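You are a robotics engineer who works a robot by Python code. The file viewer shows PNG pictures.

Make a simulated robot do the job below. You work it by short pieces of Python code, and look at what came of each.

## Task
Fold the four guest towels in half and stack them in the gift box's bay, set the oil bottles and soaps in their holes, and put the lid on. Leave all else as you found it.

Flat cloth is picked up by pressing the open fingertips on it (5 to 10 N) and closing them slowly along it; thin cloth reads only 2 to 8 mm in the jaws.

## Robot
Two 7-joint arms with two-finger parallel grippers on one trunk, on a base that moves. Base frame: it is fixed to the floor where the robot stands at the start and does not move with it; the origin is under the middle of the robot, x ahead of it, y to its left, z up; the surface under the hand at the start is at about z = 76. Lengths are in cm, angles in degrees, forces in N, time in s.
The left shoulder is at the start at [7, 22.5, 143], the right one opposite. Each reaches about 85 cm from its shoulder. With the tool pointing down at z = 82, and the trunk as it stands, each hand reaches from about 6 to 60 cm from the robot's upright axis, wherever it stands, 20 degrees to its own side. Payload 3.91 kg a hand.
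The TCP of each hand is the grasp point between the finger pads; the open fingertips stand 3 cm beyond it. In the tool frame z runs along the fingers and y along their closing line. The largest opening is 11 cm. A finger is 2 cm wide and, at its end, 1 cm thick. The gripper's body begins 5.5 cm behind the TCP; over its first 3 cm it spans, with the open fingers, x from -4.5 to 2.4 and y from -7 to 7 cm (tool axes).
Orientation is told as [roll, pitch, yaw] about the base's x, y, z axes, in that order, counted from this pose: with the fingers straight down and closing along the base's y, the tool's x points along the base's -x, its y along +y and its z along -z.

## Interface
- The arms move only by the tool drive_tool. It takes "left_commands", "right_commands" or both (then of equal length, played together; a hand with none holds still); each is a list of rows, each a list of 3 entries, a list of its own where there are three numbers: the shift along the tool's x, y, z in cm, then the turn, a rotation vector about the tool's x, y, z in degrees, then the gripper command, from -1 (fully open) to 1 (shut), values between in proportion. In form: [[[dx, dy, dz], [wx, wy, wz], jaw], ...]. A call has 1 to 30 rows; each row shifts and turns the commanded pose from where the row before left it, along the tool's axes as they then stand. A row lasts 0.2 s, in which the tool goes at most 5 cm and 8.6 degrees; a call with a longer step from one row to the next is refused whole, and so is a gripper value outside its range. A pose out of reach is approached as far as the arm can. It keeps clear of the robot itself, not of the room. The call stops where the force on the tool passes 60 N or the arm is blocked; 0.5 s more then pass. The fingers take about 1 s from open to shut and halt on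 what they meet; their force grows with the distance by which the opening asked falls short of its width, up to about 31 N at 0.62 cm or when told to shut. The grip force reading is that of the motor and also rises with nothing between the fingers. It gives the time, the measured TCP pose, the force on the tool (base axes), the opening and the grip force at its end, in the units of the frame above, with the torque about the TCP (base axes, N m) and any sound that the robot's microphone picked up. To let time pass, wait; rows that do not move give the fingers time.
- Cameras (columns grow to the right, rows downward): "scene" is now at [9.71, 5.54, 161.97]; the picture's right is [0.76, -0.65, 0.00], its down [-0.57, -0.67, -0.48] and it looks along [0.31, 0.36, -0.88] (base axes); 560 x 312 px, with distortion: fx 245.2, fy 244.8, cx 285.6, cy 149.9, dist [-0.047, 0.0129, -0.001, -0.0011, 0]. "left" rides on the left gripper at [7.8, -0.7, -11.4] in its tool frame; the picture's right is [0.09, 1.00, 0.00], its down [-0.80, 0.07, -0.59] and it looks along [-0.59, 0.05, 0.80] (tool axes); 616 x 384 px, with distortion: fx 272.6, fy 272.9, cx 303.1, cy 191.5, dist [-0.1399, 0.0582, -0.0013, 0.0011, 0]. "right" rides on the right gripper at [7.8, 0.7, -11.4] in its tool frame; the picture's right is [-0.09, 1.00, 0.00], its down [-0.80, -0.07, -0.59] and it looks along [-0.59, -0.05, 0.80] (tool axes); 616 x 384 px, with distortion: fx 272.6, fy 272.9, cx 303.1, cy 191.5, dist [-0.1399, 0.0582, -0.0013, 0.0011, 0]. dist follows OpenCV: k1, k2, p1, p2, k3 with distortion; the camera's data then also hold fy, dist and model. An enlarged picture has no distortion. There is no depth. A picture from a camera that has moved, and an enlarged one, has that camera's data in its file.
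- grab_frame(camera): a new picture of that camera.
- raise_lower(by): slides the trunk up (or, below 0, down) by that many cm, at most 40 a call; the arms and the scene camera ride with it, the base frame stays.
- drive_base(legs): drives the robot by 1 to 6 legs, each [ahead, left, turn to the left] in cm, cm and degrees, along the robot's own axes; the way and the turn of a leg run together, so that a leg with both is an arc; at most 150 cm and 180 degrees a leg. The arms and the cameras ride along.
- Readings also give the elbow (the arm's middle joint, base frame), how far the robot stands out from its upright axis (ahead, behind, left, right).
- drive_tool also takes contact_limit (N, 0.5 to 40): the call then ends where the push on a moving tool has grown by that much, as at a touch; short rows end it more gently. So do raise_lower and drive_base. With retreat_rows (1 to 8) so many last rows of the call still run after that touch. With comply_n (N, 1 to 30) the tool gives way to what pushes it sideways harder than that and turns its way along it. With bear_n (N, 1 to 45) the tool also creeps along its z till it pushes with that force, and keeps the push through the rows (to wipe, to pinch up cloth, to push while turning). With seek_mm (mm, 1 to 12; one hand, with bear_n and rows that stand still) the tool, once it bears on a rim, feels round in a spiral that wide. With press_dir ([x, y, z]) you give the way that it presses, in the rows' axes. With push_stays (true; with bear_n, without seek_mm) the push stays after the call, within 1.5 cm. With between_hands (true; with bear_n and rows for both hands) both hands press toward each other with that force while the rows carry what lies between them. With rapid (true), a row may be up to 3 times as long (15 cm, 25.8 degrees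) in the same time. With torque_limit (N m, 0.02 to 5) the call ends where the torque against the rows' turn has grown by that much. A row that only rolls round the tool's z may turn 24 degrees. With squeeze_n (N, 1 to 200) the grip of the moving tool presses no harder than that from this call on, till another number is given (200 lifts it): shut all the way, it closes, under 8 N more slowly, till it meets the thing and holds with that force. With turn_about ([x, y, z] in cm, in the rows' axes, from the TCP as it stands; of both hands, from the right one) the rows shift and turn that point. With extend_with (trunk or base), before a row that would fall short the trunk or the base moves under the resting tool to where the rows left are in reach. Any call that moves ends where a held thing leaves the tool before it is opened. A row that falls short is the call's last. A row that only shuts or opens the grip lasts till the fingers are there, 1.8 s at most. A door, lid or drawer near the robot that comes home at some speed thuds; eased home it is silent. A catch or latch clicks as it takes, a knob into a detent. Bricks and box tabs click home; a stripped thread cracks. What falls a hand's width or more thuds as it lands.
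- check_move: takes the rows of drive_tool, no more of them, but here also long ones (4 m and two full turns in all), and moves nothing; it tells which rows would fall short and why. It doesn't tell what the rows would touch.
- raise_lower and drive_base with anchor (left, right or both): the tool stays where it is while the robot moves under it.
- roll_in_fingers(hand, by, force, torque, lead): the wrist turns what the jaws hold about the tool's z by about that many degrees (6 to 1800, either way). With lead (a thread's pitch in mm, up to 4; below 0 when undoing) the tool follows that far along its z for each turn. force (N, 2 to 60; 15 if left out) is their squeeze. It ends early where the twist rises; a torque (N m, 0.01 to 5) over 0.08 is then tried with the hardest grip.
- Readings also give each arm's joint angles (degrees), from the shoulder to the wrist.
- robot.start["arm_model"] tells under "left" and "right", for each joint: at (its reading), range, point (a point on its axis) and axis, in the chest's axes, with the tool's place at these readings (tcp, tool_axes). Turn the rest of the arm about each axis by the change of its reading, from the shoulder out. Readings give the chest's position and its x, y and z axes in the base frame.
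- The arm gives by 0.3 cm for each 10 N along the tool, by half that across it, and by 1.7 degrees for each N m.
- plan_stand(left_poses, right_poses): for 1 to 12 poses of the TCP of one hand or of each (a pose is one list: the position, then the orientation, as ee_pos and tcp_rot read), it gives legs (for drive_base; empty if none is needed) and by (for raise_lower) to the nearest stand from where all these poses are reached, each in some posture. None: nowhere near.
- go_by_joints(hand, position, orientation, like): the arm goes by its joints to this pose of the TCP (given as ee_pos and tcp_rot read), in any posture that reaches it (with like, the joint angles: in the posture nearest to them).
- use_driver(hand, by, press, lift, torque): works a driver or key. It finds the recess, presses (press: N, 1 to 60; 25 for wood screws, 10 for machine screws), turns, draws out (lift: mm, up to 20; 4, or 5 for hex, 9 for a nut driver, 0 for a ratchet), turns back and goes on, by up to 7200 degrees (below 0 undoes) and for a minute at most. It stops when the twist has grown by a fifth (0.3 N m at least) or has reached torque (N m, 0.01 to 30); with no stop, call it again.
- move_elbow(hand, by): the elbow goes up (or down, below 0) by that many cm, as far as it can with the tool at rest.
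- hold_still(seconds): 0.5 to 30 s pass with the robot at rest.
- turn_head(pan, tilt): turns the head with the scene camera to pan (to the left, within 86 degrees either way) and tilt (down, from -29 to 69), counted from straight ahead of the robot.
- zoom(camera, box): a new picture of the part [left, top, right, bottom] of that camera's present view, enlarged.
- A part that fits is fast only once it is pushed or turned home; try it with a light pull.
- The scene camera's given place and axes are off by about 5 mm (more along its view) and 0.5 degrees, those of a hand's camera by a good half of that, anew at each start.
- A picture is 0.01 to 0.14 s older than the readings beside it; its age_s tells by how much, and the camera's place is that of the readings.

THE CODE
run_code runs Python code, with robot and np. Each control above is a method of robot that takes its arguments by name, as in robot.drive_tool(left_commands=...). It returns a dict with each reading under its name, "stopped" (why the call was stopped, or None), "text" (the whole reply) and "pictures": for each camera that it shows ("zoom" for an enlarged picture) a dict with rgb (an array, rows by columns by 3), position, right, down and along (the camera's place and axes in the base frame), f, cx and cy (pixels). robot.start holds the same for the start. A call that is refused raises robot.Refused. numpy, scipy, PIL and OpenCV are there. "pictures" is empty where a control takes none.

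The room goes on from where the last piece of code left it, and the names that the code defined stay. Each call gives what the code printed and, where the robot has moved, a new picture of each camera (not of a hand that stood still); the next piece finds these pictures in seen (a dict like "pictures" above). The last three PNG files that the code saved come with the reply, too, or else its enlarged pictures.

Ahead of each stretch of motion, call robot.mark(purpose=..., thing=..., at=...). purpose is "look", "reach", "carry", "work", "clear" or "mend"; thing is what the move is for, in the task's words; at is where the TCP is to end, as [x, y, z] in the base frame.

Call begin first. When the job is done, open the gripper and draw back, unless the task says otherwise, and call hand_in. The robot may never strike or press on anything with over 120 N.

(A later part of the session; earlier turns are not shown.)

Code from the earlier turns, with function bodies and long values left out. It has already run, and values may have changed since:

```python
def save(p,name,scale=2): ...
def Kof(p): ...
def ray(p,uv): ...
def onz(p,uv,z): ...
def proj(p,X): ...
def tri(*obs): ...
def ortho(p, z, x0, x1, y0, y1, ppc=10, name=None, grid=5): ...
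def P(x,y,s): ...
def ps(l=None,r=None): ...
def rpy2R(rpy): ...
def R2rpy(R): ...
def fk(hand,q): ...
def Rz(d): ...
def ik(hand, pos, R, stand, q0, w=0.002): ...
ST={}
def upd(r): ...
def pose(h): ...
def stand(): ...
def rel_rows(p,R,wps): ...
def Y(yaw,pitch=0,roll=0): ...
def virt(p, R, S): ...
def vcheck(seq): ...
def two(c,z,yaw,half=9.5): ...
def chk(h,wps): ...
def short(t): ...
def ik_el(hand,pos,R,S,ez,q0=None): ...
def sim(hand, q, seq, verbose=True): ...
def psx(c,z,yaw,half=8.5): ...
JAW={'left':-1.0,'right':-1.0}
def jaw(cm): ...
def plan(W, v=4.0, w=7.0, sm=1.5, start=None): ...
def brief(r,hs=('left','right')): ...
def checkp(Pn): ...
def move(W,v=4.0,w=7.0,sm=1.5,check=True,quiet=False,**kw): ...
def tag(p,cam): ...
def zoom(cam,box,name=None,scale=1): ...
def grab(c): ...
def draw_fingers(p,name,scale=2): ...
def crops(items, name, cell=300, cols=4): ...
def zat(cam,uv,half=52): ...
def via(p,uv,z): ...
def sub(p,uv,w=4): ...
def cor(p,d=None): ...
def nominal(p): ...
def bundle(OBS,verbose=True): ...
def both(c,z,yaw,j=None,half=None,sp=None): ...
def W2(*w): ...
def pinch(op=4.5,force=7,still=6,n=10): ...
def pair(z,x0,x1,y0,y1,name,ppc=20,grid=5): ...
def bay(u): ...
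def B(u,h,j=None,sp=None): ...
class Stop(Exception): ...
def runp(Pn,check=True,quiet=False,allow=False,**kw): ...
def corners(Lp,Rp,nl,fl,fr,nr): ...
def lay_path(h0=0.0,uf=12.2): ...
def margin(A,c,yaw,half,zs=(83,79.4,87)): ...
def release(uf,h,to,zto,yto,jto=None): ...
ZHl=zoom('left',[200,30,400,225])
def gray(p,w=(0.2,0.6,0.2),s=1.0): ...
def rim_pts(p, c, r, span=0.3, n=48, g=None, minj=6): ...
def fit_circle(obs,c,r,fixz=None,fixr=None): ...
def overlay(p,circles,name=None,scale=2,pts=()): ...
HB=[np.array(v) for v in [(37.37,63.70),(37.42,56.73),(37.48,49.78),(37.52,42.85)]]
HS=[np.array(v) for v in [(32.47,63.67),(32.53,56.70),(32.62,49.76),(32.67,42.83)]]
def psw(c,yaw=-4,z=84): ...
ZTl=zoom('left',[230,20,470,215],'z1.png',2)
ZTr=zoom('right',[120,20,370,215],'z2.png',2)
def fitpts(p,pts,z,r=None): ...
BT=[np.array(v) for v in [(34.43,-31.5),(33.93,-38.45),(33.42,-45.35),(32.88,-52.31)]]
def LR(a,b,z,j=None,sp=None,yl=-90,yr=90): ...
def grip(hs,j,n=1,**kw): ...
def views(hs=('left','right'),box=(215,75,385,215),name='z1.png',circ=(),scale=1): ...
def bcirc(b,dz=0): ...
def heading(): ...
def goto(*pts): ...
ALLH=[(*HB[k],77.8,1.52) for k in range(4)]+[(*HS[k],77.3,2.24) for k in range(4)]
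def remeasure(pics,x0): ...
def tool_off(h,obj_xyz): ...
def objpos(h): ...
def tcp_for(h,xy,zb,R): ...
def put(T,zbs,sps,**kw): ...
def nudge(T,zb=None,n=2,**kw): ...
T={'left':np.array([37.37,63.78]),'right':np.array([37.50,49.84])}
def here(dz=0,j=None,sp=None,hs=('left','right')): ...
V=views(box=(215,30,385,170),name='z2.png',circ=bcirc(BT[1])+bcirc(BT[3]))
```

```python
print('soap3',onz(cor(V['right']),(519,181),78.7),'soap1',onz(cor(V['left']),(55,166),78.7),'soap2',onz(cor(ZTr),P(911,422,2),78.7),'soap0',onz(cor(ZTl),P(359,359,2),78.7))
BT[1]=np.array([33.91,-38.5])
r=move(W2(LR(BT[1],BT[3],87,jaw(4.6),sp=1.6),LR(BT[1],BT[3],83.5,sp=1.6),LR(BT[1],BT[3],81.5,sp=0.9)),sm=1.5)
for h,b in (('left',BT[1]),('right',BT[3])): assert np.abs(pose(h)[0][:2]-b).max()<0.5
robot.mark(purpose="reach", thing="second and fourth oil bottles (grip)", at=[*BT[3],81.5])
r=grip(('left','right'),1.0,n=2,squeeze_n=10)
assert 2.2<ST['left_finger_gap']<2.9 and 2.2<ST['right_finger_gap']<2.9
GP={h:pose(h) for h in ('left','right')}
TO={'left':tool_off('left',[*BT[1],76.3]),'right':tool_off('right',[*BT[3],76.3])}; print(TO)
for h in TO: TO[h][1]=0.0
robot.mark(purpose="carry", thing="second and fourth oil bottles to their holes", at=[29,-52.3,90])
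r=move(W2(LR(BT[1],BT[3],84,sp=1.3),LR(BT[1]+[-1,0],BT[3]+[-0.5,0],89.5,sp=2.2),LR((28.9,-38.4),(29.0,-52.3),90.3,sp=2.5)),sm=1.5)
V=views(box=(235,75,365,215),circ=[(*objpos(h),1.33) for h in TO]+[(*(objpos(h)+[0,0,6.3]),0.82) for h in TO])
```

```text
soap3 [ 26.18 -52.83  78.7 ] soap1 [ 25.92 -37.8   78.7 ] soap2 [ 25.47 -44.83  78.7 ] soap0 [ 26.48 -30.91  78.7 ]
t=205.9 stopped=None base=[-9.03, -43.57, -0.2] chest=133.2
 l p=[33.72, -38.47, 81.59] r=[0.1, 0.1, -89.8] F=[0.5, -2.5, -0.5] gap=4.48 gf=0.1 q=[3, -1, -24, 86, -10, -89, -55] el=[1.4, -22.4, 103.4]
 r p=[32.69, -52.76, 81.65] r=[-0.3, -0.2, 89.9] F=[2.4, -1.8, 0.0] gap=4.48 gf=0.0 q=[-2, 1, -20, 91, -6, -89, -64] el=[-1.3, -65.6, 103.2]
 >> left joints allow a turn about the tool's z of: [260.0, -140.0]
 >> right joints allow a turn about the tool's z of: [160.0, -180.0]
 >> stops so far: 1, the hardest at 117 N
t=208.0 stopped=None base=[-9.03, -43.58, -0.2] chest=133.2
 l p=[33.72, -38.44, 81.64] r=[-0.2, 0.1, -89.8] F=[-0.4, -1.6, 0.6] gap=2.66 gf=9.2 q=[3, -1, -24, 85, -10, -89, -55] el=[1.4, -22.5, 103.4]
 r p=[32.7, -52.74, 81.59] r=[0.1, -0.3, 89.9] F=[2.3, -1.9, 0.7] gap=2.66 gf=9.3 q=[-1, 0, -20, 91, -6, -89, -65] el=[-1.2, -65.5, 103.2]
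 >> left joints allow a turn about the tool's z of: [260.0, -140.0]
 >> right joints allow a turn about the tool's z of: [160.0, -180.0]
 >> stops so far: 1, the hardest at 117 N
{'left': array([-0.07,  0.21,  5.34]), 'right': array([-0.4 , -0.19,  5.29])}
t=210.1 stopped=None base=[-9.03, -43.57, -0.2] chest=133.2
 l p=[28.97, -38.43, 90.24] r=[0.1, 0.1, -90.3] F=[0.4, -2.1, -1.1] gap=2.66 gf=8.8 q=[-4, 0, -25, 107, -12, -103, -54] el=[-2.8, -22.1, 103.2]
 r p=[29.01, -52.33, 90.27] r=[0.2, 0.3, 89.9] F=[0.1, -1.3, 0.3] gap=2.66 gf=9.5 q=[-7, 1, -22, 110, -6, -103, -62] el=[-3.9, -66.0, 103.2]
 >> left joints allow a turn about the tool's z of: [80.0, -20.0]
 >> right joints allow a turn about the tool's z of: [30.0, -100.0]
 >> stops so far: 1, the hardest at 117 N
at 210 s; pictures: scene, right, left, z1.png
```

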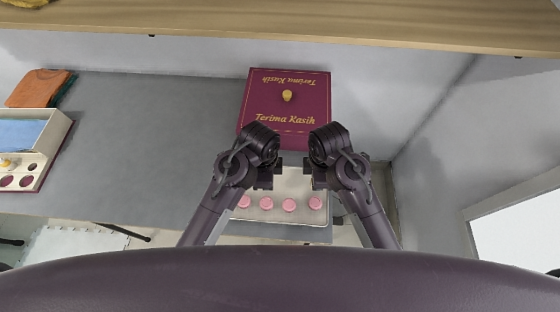

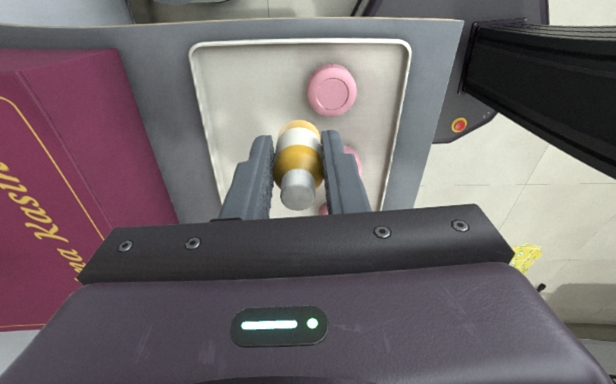

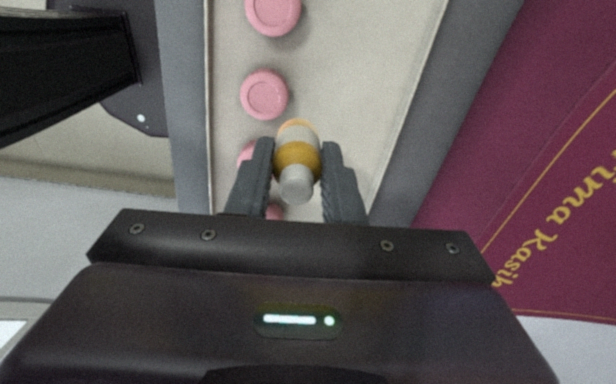

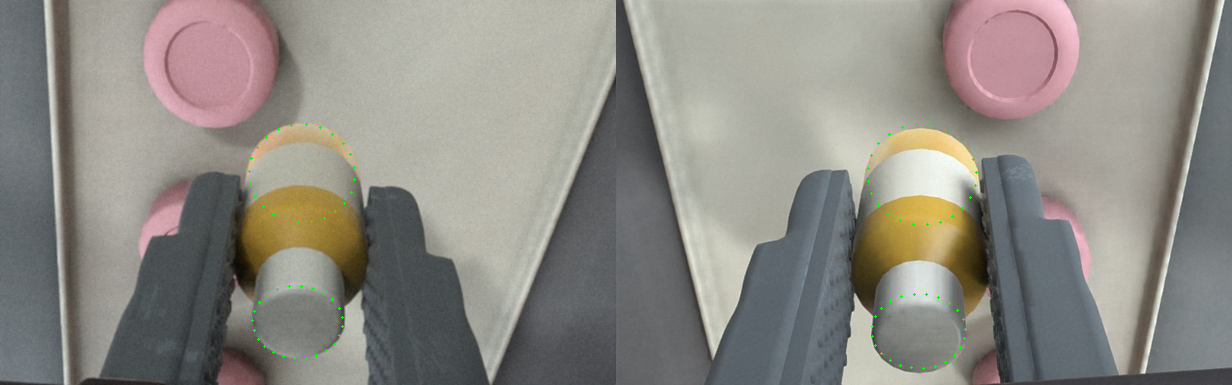

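```python
TO['right'][0]=-0.45
r=goto((-1.2,51.4))
V=views(box=(180,0,420,215),name='z2.png',circ=ALLH)
for x in ALLH: print(np.round(x,2),remeasure(V.values(),x))
assert min(objpos(h)[2] for h in TO)>84
T={'left':HB[1]+[0,0.06],'right':HB[3]+[0.02,0.05]}
r=put(T,[83.6,80.0,78.4],[1.2,1.6,0.7],sm=1.5)
for h in T: print(h,objpos(h),objpos(h)[:2]-T[h])
V=views(box=(235,75,365,175),circ=ALLH+[(*objpos(h),1.33) for h in T])
```

```text
t=215.8 stopped=None base=[-1.61, 50.65, 0.1] chest=133.6
 l p=[36.31, 56.3, 90.4] r=[0.3, 0.7, -89.9] F=[0.0, -0.7, -0.8] gap=2.66 gf=9.4 q=[-9, -1, -18, 110, -13, -101, -60] el=[2.6, 72.4, 103.3]
 r p=[36.49, 42.01, 90.31] r=[-0.1, 0.4, 90.2] F=[2.2, -1.5, -0.4] gap=2.66 gf=9.1 q=[-3, 3, -29, 107, -6, -104, -55] el=[5.6, 28.0, 103.2]
 >> stops so far: 1, the hardest at 117 N
[-1.34, 46.02, 133.61] [[1.0, 0.0018, -0.0025], [-0.0017, 0.9993, 0.0374], [0.0025, -0.0374, 0.9993]]
[37.37 63.7  77.8   1.52] [('l', [-0.03, -0.02], 18)]
[37.42 56.73 77.8   1.52] [('l', [-0.03, -0.02], 48)]
[37.48 49.78 77.8   1.52] []
[37.52 42.85 77.8   1.52] [('l', [-0.04, -0.13], 16), ('r', [0.03, -0.03], 48)]
[32.47 63.67 77.3   2.24] [('l', [-0.0, -0.01], 28)]
[32.53 56.7  77.3   2.24] [('l', [-0.02, -0.02], 48)]
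[32.62 49.76 77.3   2.24] [('l', [-0.07, -0.06], 16), ('r', [0.05, -0.02], 18)]
[32.67 42.83 77.3   2.24] [('r', [0.02, -0.03], 48)]
t=218.7 stopped=None base=[-1.61, 50.66, 0.1] chest=133.6
 l p=[37.27, 57.28, 83.57] r=[0.6, 0.9, -89.8] F=[0.4, -1.3, -0.6] gap=2.66 gf=8.6 q=[-7, 1, -18, 98, -14, -90, -58] el=[3.3, 73.6, 103.2]
 r p=[37.44, 42.4, 83.61] r=[-0.3, 0.7, 90.0] F=[2.0, -1.9, 0.2] gap=2.66 gf=9.5 q=[-2, 4, -30, 95, -4, -93, -55] el=[6.3, 27.6, 103.2]
 >> left joints allow a turn about the tool's z of: [170.0, -300.0]
 >> right joints allow a turn about the tool's z of: [300.0, -170.0]
 >> stops so far: 1, the hardest at 117 N
left [37.33 57.29 78.23] [-0.09  0.5 ]
right [37.47 42.79 78.31] [-0.07 -0.11]
at 219 s; pictures: scene, right, left, z2.png, z1.png
```

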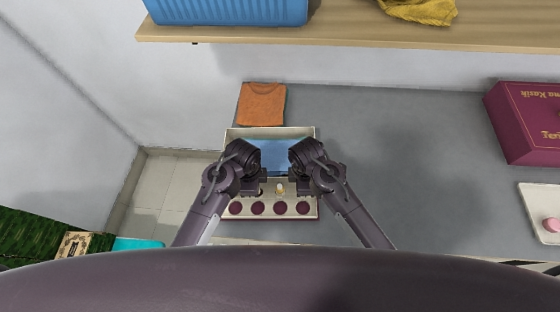

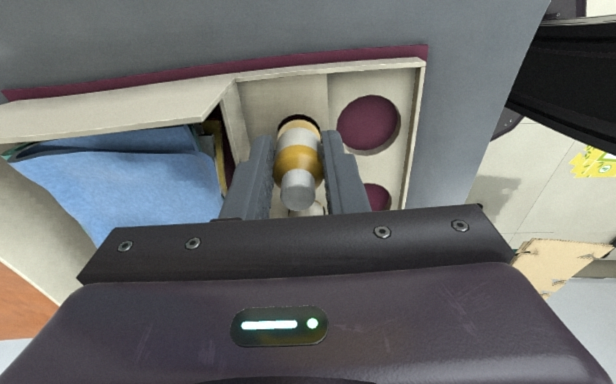

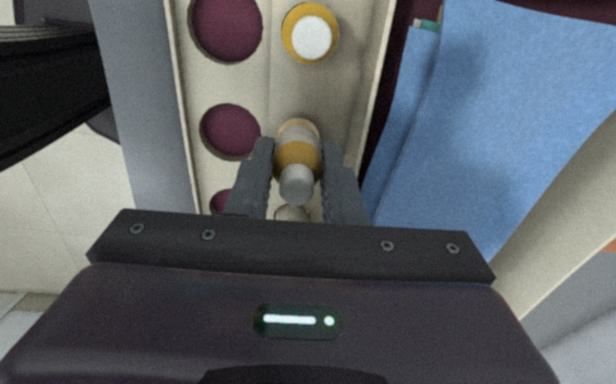

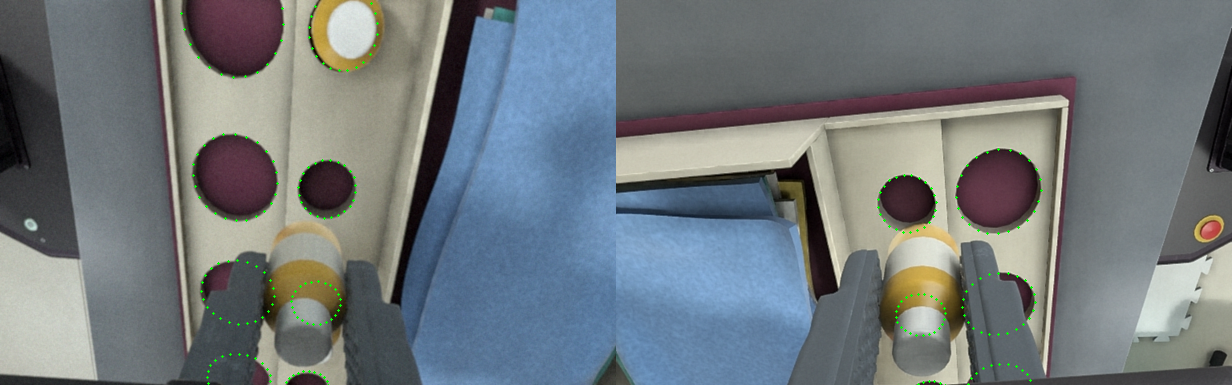

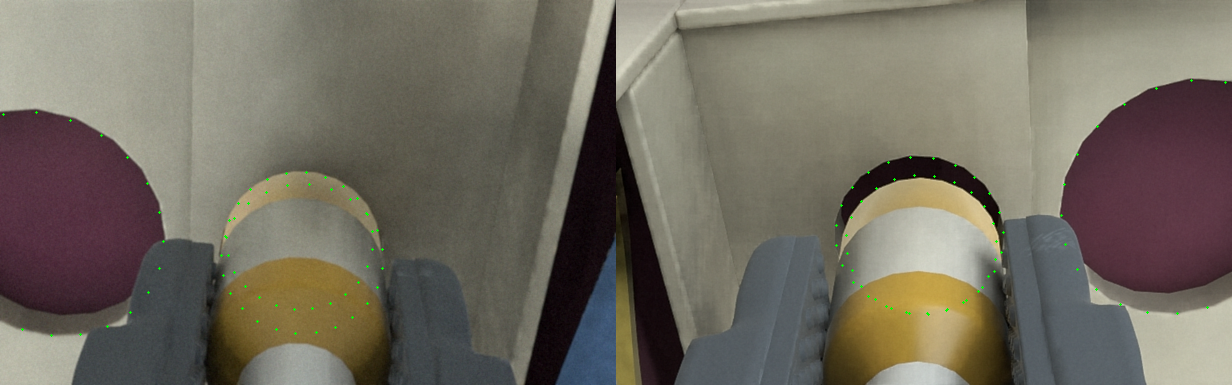

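```python
T={'left':np.array([37.41,56.73]),'right':np.array([37.53,42.80])}
r=nudge(T,78.15,quiet=True)
assert all(np.linalg.norm(objpos(h)[:2]-T[h])<0.12 for h in T)
r=nudge(T,76.4,n=5,contact_limit=6,allow=True)
V=views(box=(235,75,365,175),circ=ALLH+[(*objpos(h),1.33) for h in T])
```

```text
left [37.42 56.72 78.12] [ 0.01 -0.01]
right [37.52 42.78 78.13] [-0.01 -0.02]
t=220.8 stopped=None base=[-1.61, 50.66, 0.1] chest=133.6
 l p=[37.31, 56.72, 81.73] r=[0.3, 0.8, -89.8] F=[1.1, -1.9, -0.1] gap=2.66 gf=8.7 q=[-6, 2, -20, 95, -14, -87, -56] el=[3.9, 73.8, 103.2]
 r p=[37.49, 42.43, 81.68] r=[-0.3, 0.6, 90.0] F=[1.9, -3.0, 1.1] gap=2.66 gf=8.9 q=[-1, 4, -31, 92, -4, -90, -55] el=[6.5, 27.6, 103.2]
 >> left joints allow a turn about the tool's z of: [190.0, -180.0]
 >> right joints allow a turn about the tool's z of: [170.0, -180.0]
 >> stops so far: 1, the hardest at 117 N
left [37.34 56.72 76.39] [-0.07 -0.01]
right [37.52 42.82 76.38] [-0.01  0.02]
at 221 s; pictures: scene, right, left, z1.png
```

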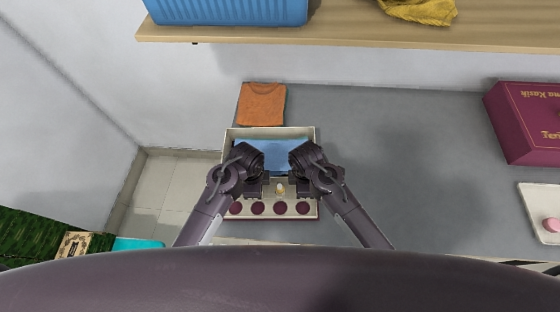

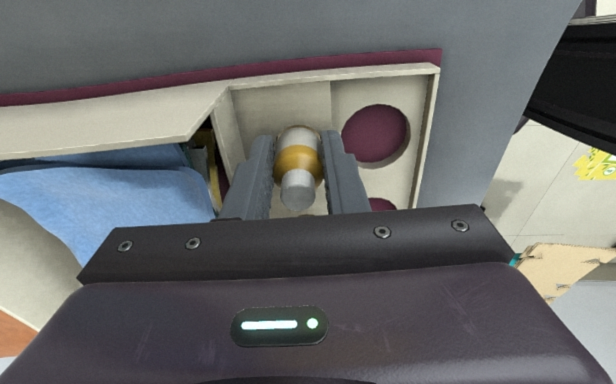

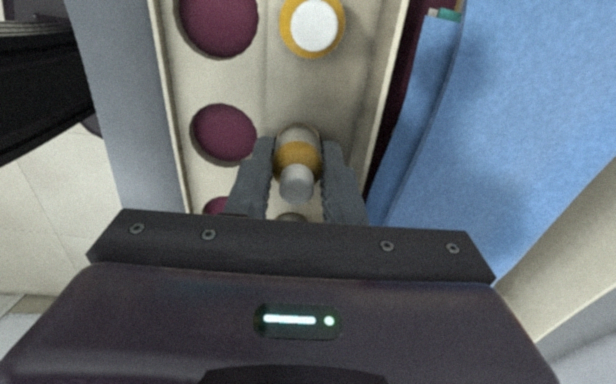

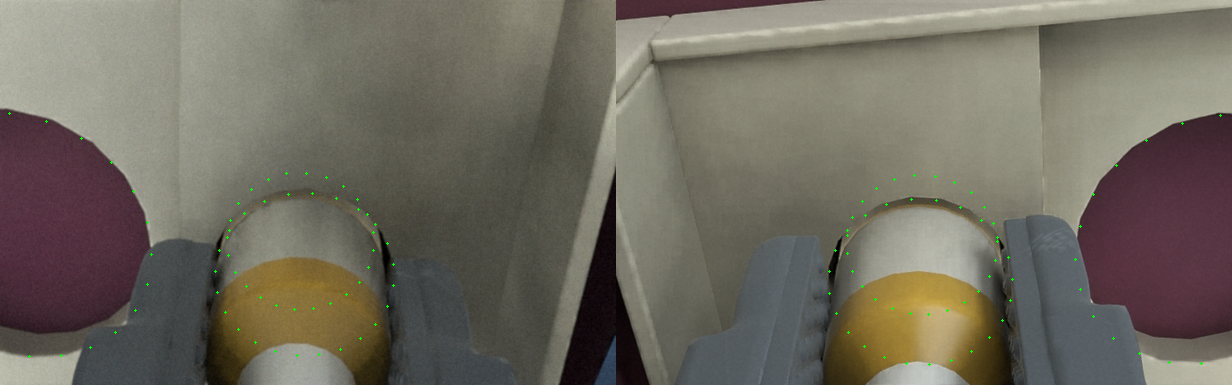

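```python
SP=[np.array(v) for v in [(26.48,-30.91),(25.93,-37.83),(25.47,-44.83),(26.18,-52.83)]]
robot.mark(purpose="clear", thing="second and fourth oil bottles", at=[33.5,39.8,88.5])
r=grip(('left','right'),jaw(3.6),n=2)
w=W2(here(5.8,sp=1.6),LR((36,59.5),(36,41),88.8,jaw(4.5),sp=2.5,yl=-115,yr=115),LR((33.9,61.7),(33.6,39.8),88.5,jaw(5.6),sp=2.5,yl=-180,yr=180))
Pn=plan(w,w=8,sm=1.5); print(len(Pn['left']),short(checkp(Pn)))
r=runp(Pn)
V=views(box=(100,0,500,230),circ=ALLH)
ZS=zoom('scene',[215,120,335,230],'z2.png',2)
```

```text
t=222.2 stopped=None base=[-1.61, 50.66, 0.1] chest=133.6
 l p=[37.37, 56.76, 81.8] r=[0.3, 0.8, -89.8] F=[-0.1, -0.7, 0.7] gap=3.59 gf=0.1 q=[-6, 2, -19, 95, -14, -87, -57] el=[3.9, 73.7, 103.2]
 r p=[37.49, 42.42, 81.68] r=[-0.3, 0.4, 89.9] F=[2.5, -3.3, 1.6] gap=3.59 gf=0.1 q=[-1, 4, -30, 92, -4, -90, -55] el=[6.4, 27.6, 103.2]
 >> left joints allow a turn about the tool's z of: [190.0, -180.0]
 >> right joints allow a turn about the tool's z of: [170.0, -180.0]
 >> stops so far: 1, the hardest at 117 N
17 every row is in reach
t=226.8 stopped=None base=[-1.61, 50.66, 0.1] chest=133.6
 l p=[33.86, 61.68, 88.41] r=[0.4, 0.0, -179.9] F=[0.8, -2.4, 0.3] gap=5.59 gf=0.1 q=[-15, -9, 1, 112, -44, -99, -139] el=[-0.5, 68.7, 104.1]
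 r p=[33.6, 39.91, 88.44] r=[0.1, -0.2, -180.0] F=[1.9, -1.3, 1.3] gap=5.59 gf=0.1 q=[-11, -4, -15, 108, -44, -103, -123] el=[1.7, 31.3, 103.5]
 >> left joints allow a turn about the tool's z of: [0.0, -140.0]
 >> right joints allow a turn about the tool's z of: [120.0, -40.0]
 >> stops so far: 1, the hardest at 117 N
at 227 s; pictures: scene, right, left, z1.png, z2.png
```

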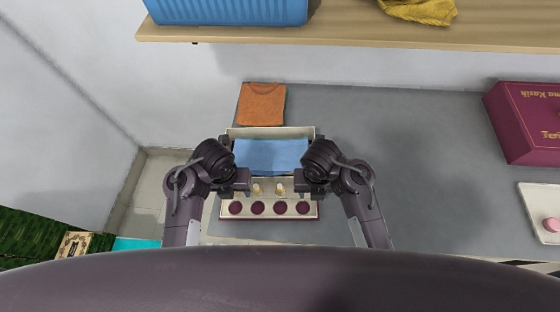

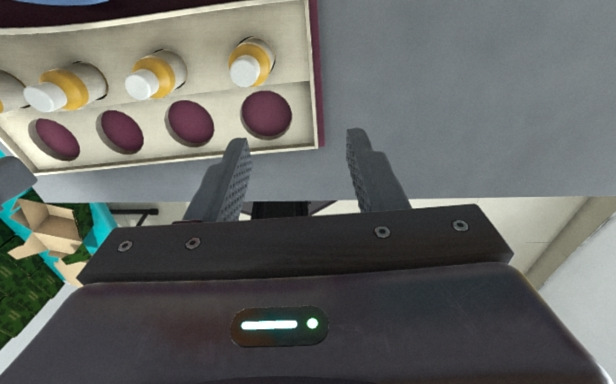

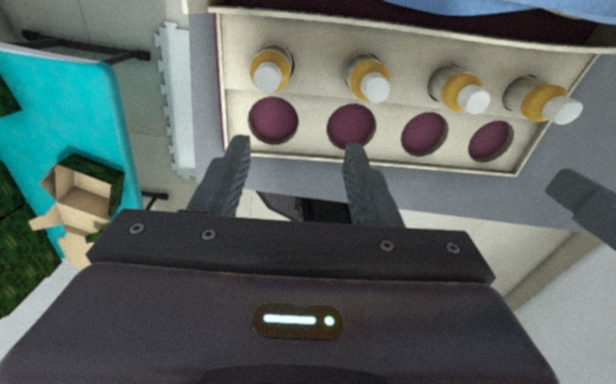

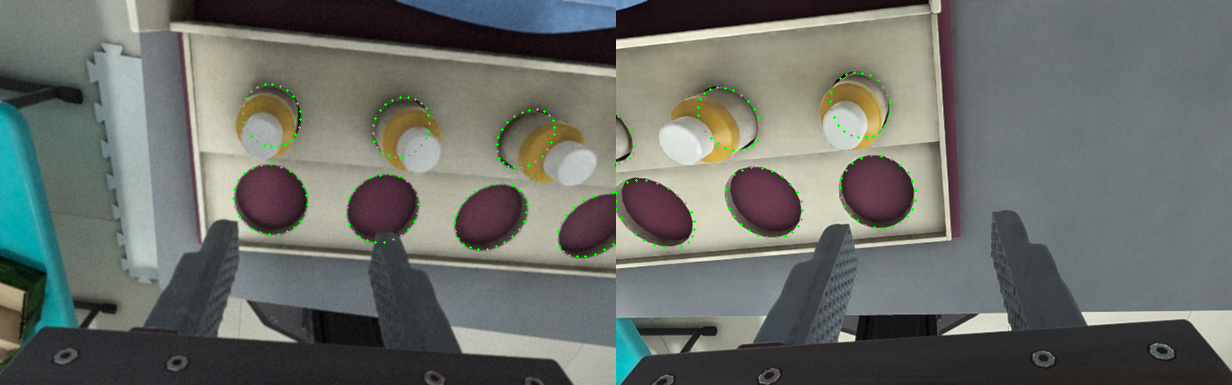

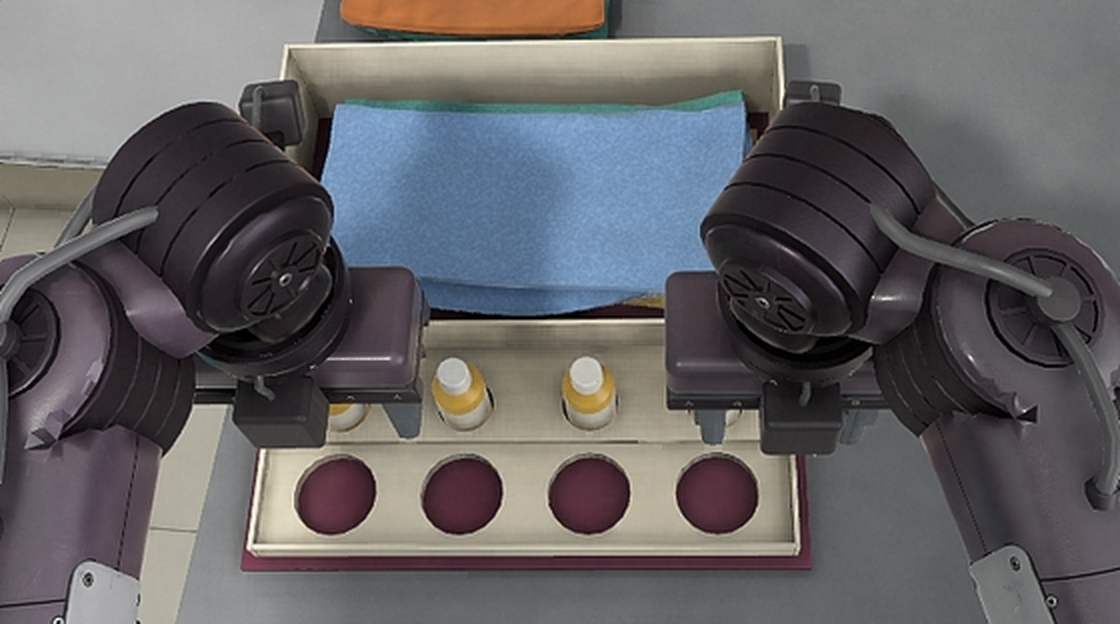

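```python
print('front wall top corner R',tri((cor(ZS),P(799,545,2)),(cor(V['right']),(951-616,236))))
print('front wall top corner L',tri((cor(ZS),P(247,546,2)),(cor(ZHl),P(320,102,2))))
def LRs(a,b,z,j=None,sp=None): return LR(a,b,z,j,sp,-180,180)
A=[-9,-42-0.0,0,133.2]; C=stand(); A2=[A[0],A[1]+4.7,0,133.2]
seq=[(A2,)+tuple(x[:2] for x in LRs(SP[0],SP[3],z)) for z in (88.4,80.1,86)]
print(short(vcheck(seq)))
seq+=[(C,)+tuple(x[:2] for x in LRs(HS[0],HS[3],z)) for z in (86,80.3)]
print(short(vcheck(seq)))
```

```text
front wall top corner R (array([29.52, 38.52, 77.42]), [0.09, 0.09])
front wall top corner L (array([29.29, 67.93, 77.94]), [0.04, 0.04])
every row is in reach
every row is in reach
at 227 s; pictures: scene
```

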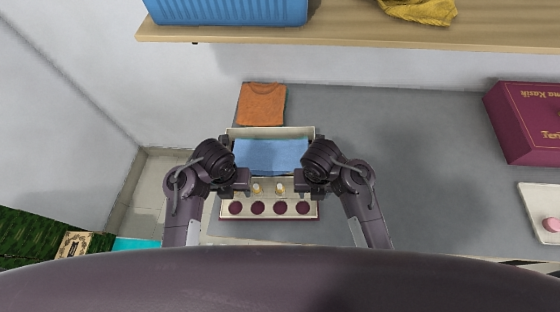

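```python
robot.mark(purpose="reach", thing="two outer soaps", at=[*SP[3],80.1])
r=goto((-9,-42.0))
def scirc(s,dz=0): return [(s[0],s[1],78.7+dz,1.3),(s[0],s[1],77.9+dz,2.06)]
V=views(box=(225,40,375,160),circ=sum([scirc(s) for s in SP],[]),scale=1)
Vs=zoom('scene',[225,180,345,245],'z2.png',2)
```

```text
t=233.3 stopped=None base=[-9.57, -41.23, -0.3] chest=133.2
 l p=[26.66, -30.72, 88.33] r=[0.5, -0.1, 179.4] F=[0.5, -1.9, -0.2] gap=5.59 gf=0.0 q=[-13, -5, -9, 111, -37, -101, -136] el=[-7.1, -21.9, 103.7]
 r p=[26.26, -52.44, 88.35] r=[-0.1, -0.2, 179.8] F=[1.4, -0.4, 1.1] gap=5.59 gf=0.0 q=[-13, -7, -6, 111, -45, -102, -131] el=[-7.2, -60.0, 103.8]
 >> stops so far: 1, the hardest at 117 N
[-8.89, -41.36, 133.18] [[1.0, -0.0028, -0.0023], [0.0028, 1.0, -0.0007], [0.0023, 0.0007, 1.0]]
at 233 s; pictures: scene, right, left, z1.png, z2.png
```

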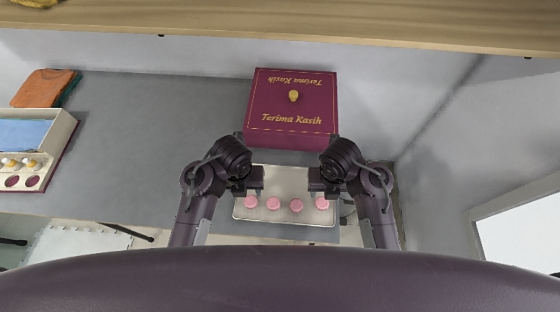

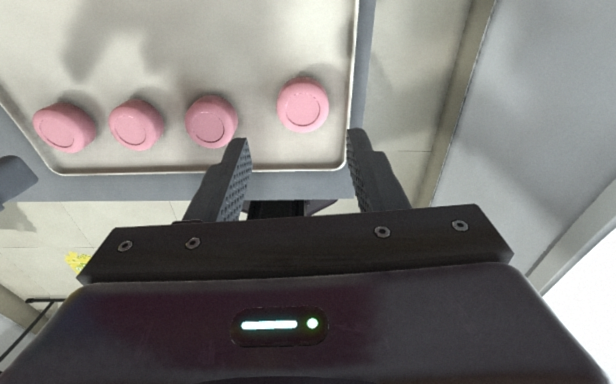

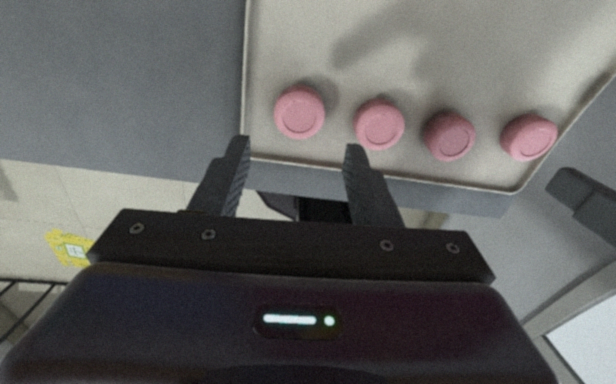

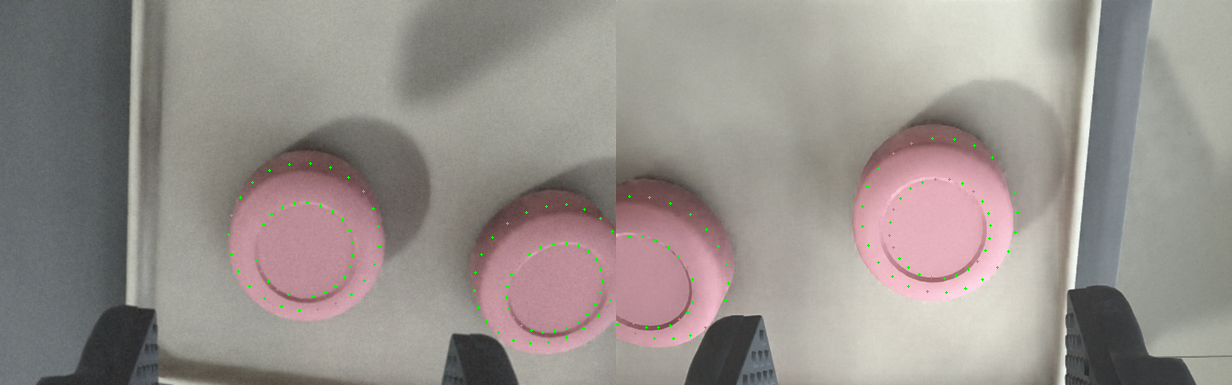

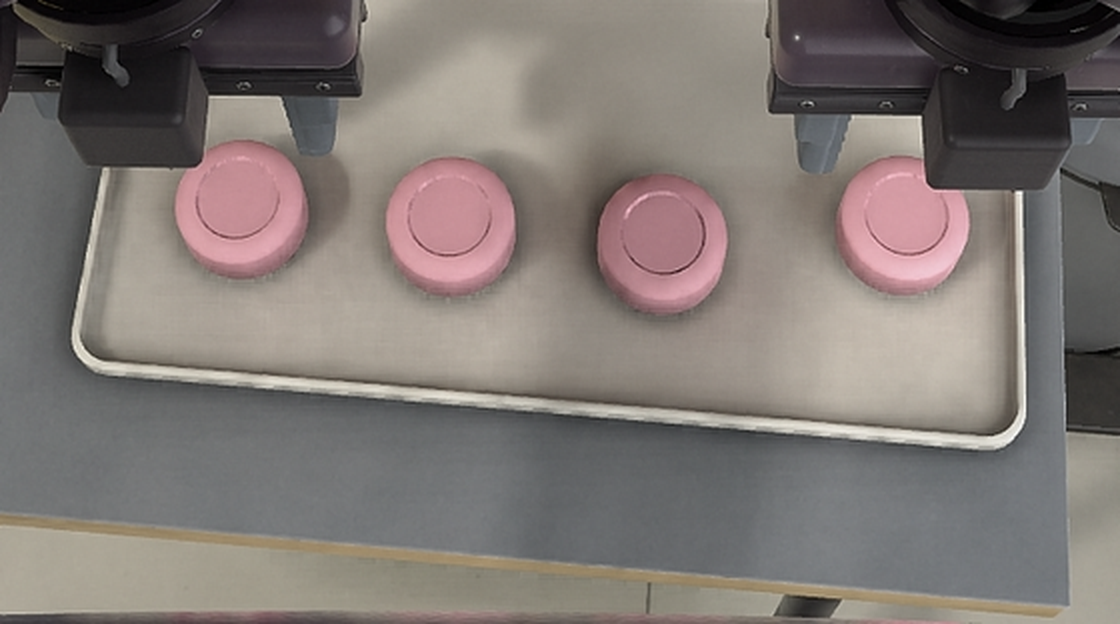

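```python
SP[0]=onz(cor(V['left']),(306,252),78.7)[:2]; SP[3]=onz(cor(V['right']),(319,230),78.7)[:2]; print(SP, onz(cor(V['left']),(558,290),78.7))
r=move(W2(LRs(SP[0],SP[3],84,jaw(5.6),sp=1.6),LRs(SP[0],SP[3],81.3,sp=1.2),LRs(SP[0],SP[3],80.1,sp=0.6)),sm=1.5)
for h,b in (('left',SP[0]),('right',SP[3])): print(h,pose(h)[0][:2]-b)
V=views(box=(205,65,395,215),circ=sum([scirc(s) for s in SP],[]))
```

```text
[array([ 26.45, -30.97]), array([ 25.93, -37.83]), array([ 25.47, -44.83]), array([ 26.19, -52.71])] [ 25.91 -37.96  78.7 ]
t=236.1 stopped=None base=[-9.58, -41.24, -0.3] chest=133.2
 l p=[26.29, -31.11, 80.18] r=[-0.1, -0.2, 179.8] F=[0.8, -1.2, -0.1] gap=5.59 gf=0.1 q=[-10, 5, -17, 98, -35, -86, -128] el=[-5.5, -16.7, 103.4]
 r p=[26.14, -52.79, 80.19] r=[0.0, -0.1, 179.8] F=[0.0, -1.0, 2.4] gap=5.59 gf=0.0 q=[-10, 6, -15, 98, -43, -86, -122] el=[-5.4, -66.4, 103.4]
 >> left joints allow a turn about the tool's z of: [130.0, -240.0]
 >> right joints allow a turn about the tool's z of: [250.0, -130.0]
 >> stops so far: 1, the hardest at 117 N
left [-0.16 -0.14]
right [-0.05 -0.08]
at 236 s; pictures: scene, right, left, z1.png
```

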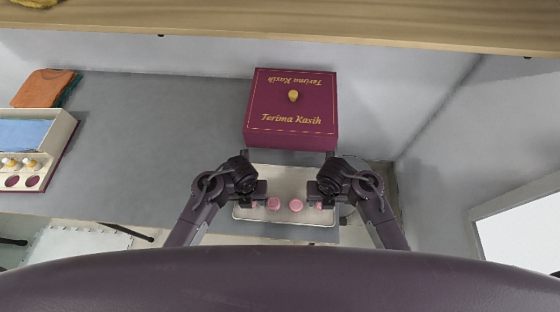

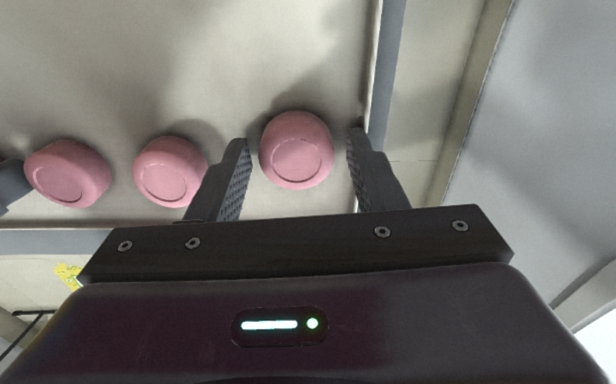

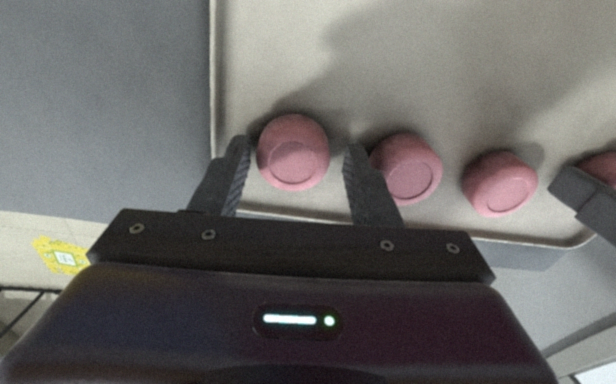

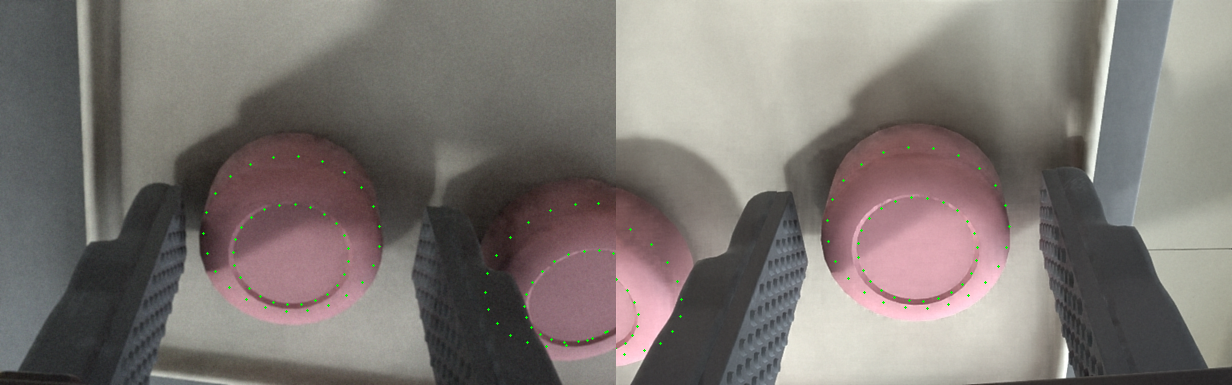

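```python
robot.mark(purpose="reach", thing="two outer soaps (grip)", at=[*SP[3],80.1])
r=grip(('left','right'),1.0,n=2,squeeze_n=10)
assert 3.8<ST['left_finger_gap']<4.4 and 3.8<ST['right_finger_gap']<4.4
GP={h:pose(h) for h in ('left','right')}
TO={'left':tool_off('left',[*SP[0],76.3]),'right':tool_off('right',[*SP[3],76.3])}; print(TO)
for h in TO: TO[h][1]=0.0
RH={'left':Y(-180),'right':Y(180)}
robot.mark(purpose="carry", thing="two outer soaps to their holes", at=[*HS[3],87])
r=move(W2(LRs(SP[0],SP[3],82.5,sp=1.2),LRs((26.2,-31.2),(26.3,-52.1),87.2,sp=2)),sm=1.5)
def held(h): o=objpos(h); return [(o[0],o[1],o[2]+2.4,1.33),(o[0],o[1],o[2]+0.45,2.08)]
V=views(box=(225,90,375,200),circ=held('left')+held('right'))
```

```text
t=237.8 stopped=None base=[-9.58, -41.24, -0.3] chest=133.2
 l p=[26.23, -31.18, 80.23] r=[-0.1, -0.1, 179.9] F=[1.0, -0.7, 0.3] gap=4.07 gf=8.0 q=[-10, 6, -17, 98, -35, -86, -128] el=[-5.5, -16.6, 103.4]
 r p=[26.15, -52.82, 80.19] r=[0.2, 0.0, -179.9] F=[-0.2, -0.9, 2.0] gap=4.11 gf=9.0 q=[-10, 6, -15, 98, -43, -86, -122] el=[-5.3, -66.5, 103.4]
 >> left joints allow a turn about the tool's z of: [130.0, -240.0]
 >> right joints allow a turn about the tool's z of: [250.0, -130.0]
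 >> stops so far: 1, the hardest at 117 N
{'left': array([ 0.23, -0.21,  3.93]), 'right': array([ 0.04, -0.12,  3.89])}
t=240.1 stopped=None base=[-9.58, -41.24, -0.3] chest=133.2
 l p=[26.26, -31.11, 87.16] r=[-0.1, -0.1, 179.9] F=[1.2, -2.3, -2.4] gap=4.07 gf=8.7 q=[-13, -3, -10, 110, -38, -99, -132] el=[-7.1, -21.0, 103.6]
 r p=[26.16, -52.31, 87.18] r=[0.1, 0.0, -179.9] F=[0.6, -0.7, -1.7] gap=4.11 gf=8.9 q=[-13, -6, -7, 109, -47, -100, -128] el=[-7.0, -60.8, 103.7]
 >> left joints allow a turn about the tool's z of: [50.0, -130.0]
 >> right joints allow a turn about the tool's z of: [130.0, -30.0]
 >> stops so far: 1, the hardest at 117 N
at 240 s; pictures: scene, right, left, z1.png
```

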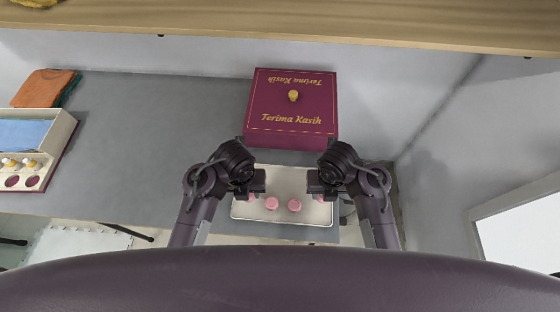

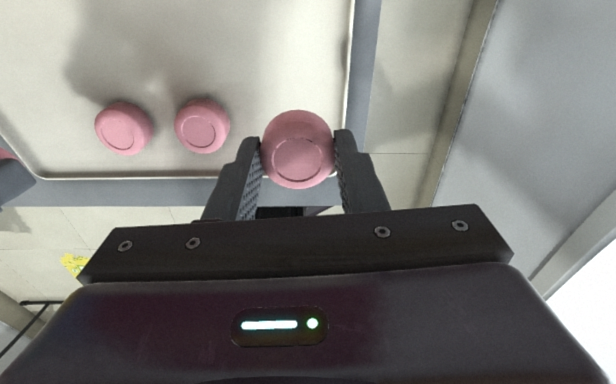

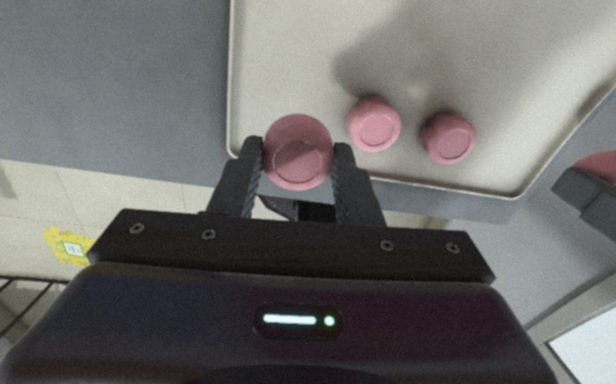

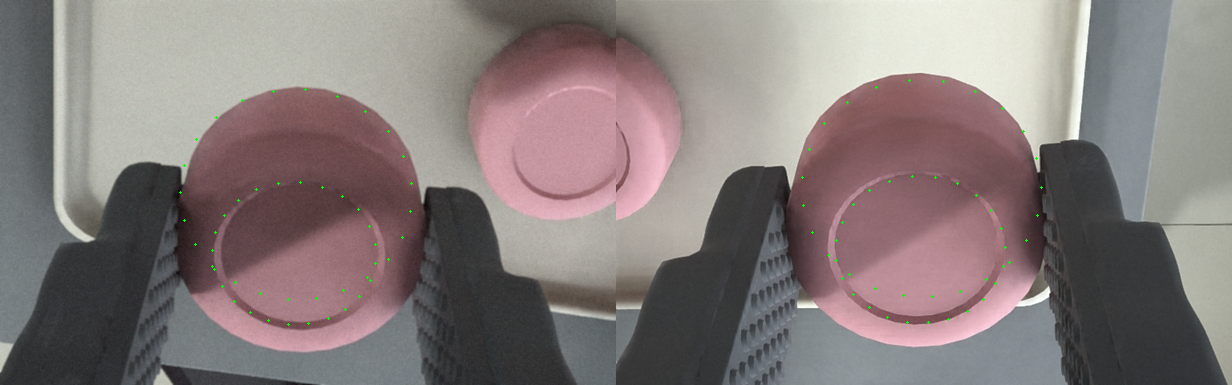

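```python
TO['left'][1]=0.06; TO['right'][1]=-0.07; TO['right'][0]=0.10
r=goto((-3.3,54.5))
V=views(box=(130,10,470,215),name='z2.png',circ=ALLH)
for x in ALLH[4:]: print(np.round(x,2),remeasure(V.values(),x))
print([objpos(h) for h in TO])
T={'left':HS[0],'right':HS[3]}
r=put({'left':T['left']+[0.05,-0.2],'right':T['right']+[0.05,0.05]},[81.5,79.3,78.1],[1.2,1.2,0.6],sm=1.5)
for h in T: print(h,objpos(h),objpos(h)[:2]-T[h])
V=views(box=(215,75,385,195),circ=ALLH[4:]+[held(h)[1] for h in T])
```

```text
t=245.9 stopped=None base=[-2.29, 53.78, -0.6] chest=133.6
 l p=[32.68, 64.06, 87.27] r=[-0.5, 0.0, 179.5] F=[0.0, -1.8, -0.6] gap=4.07 gf=8.0 q=[-16, -5, -3, 111, -40, -96, -139] el=[-1.6, 73.7, 103.9]
 r p=[32.57, 42.64, 87.26] r=[-0.3, 0.0, 179.4] F=[2.4, -1.4, 0.5] gap=4.11 gf=8.2 q=[-10, -3, -15, 106, -46, -101, -121] el=[0.7, 33.7, 103.4]
 >> stops so far: 1, the hardest at 117 N
[-2.38, 49.04, 133.59] [[1.0, -0.0092, -0.0021], [0.0093, 0.9993, 0.0372], [0.0017, -0.0372, 0.9993]]
[32.47 63.67 77.3   2.24] [('l', [0.01, 0.0], 30)]
[32.53 56.7  77.3   2.24] [('l', [-0.0, -0.01], 48), ('r', [0.12, 0.09], 30)]
[32.62 49.76 77.3   2.24] [('l', [-0.05, -0.04], 30), ('r', [0.05, 0.1], 48)]
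[32.67 42.83 77.3   2.24] [('r', [0.03, 0.1], 32)]
[array([32.91, 64.03, 83.34]), array([32.67, 42.73, 83.37])]
t=248.2 stopped=None base=[-2.29, 53.79, -0.6] chest=133.6
 l p=[32.09, 63.83, 81.88] r=[-0.4, 0.1, -179.9] F=[-0.6, -1.3, -0.3] gap=4.07 gf=8.7 q=[-14, 3, -9, 102, -40, -86, -130] el=[-1.0, 77.9, 103.7]
 r p=[32.54, 42.84, 81.79] r=[0.2, -0.1, 179.8] F=[2.3, -0.4, 1.6] gap=4.11 gf=8.9 q=[-7, 5, -21, 98, -42, -90, -116] el=[2.4, 29.7, 103.2]
 >> left joints allow a turn about the tool's z of: [90.0, -360.0]
 >> right joints allow a turn about the tool's z of: [360.0, -80.0]
 >> stops so far: 1, the hardest at 117 N
left [32.33 63.8  77.95] [-0.14  0.13]
right [32.63 42.9  77.9 ] [-0.04  0.07]
at 248 s; pictures: scene, right, left, z2.png, z1.png
```

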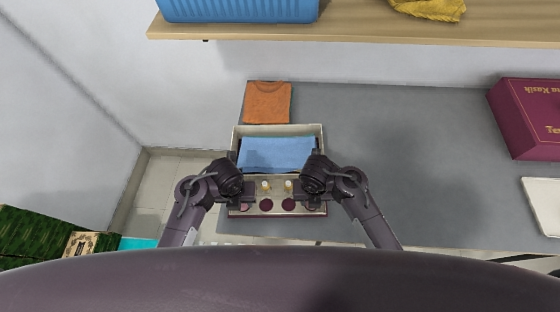

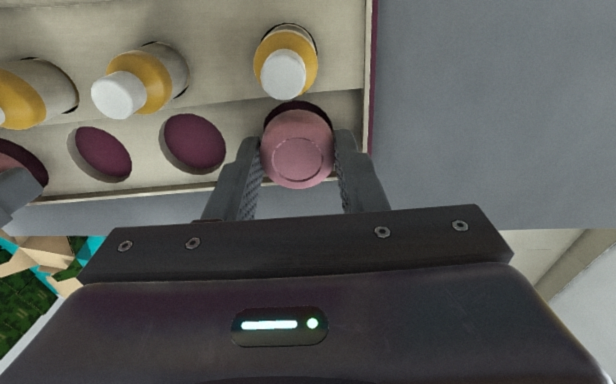

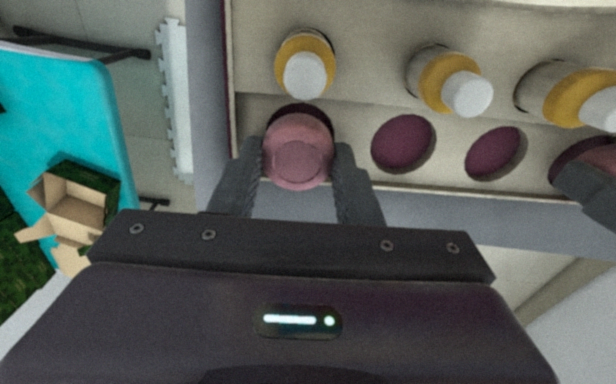

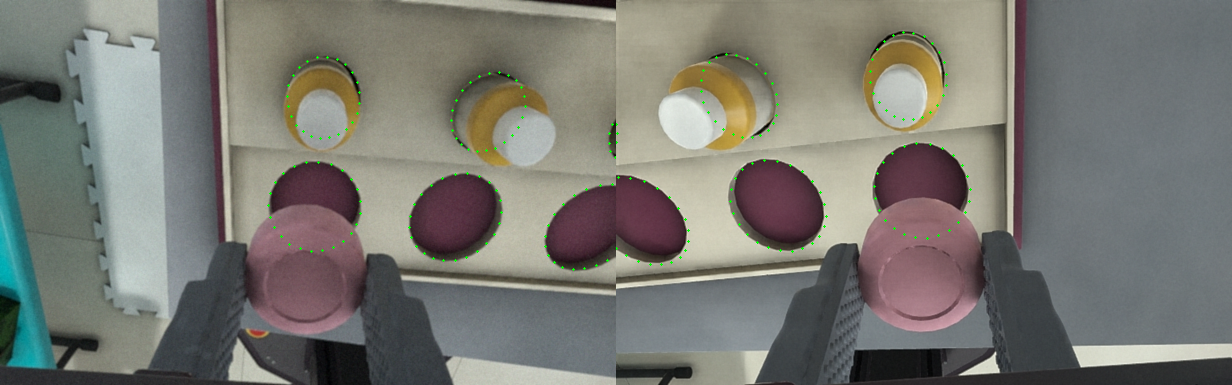

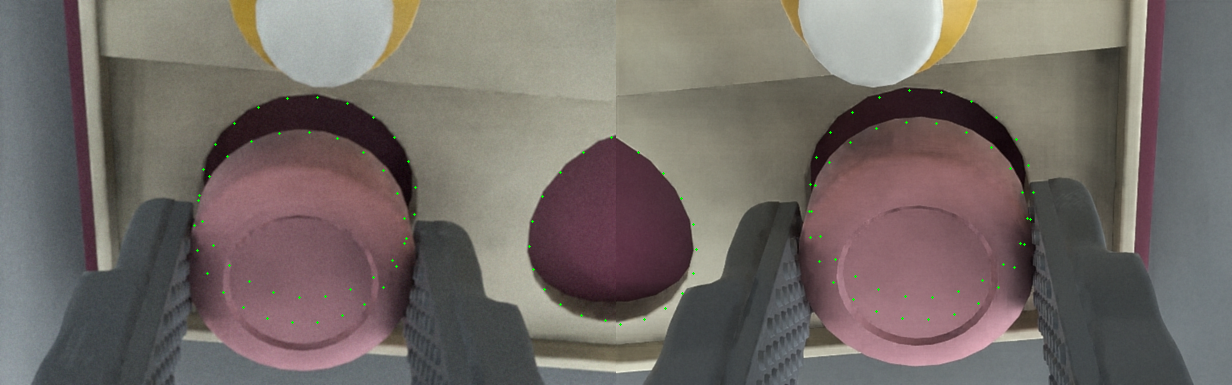

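```python
T={'left':np.array([32.45,63.67]),'right':np.array([32.66,42.92])}
r=nudge(T,77.7,quiet=True)
assert all(np.linalg.norm(objpos(h)[:2]-T[h])<0.12 for h in T)
r=nudge(T,76.6,n=4,contact_limit=6,allow=True)
V=views(box=(215,75,385,195),circ=ALLH[4:]+[held(h)[1] for h in T])
```

```text
left [32.45 63.67 77.73] [-0. -0.]
right [32.68 42.92 77.73] [0.02 0.  ]
t=250.1 stopped=None base=[-2.29, 53.79, -0.6] chest=133.6
 l p=[32.2, 63.74, 80.57] r=[-0.4, 0.1, -179.9] F=[0.7, -2.1, 0.0] gap=4.07 gf=8.7 q=[-13, 5, -11, 100, -39, -83, -129] el=[-0.4, 78.8, 103.6]
 r p=[32.55, 42.79, 80.52] r=[0.3, 0.0, 179.8] F=[3.2, -1.6, 1.0] gap=4.11 gf=8.7 q=[-6, 7, -23, 95, -41, -88, -116] el=[2.9, 28.8, 103.3]
 >> left joints allow a turn about the tool's z of: [130.0, -230.0]
 >> right joints allow a turn about the tool's z of: [270.0, -130.0]
 >> stops so far: 1, the hardest at 117 N
left [32.44 63.71 76.64] [-0.01  0.04]
right [32.65 42.84 76.63] [-0.01 -0.08]
at 250 s; pictures: scene, right, left, z1.png
```

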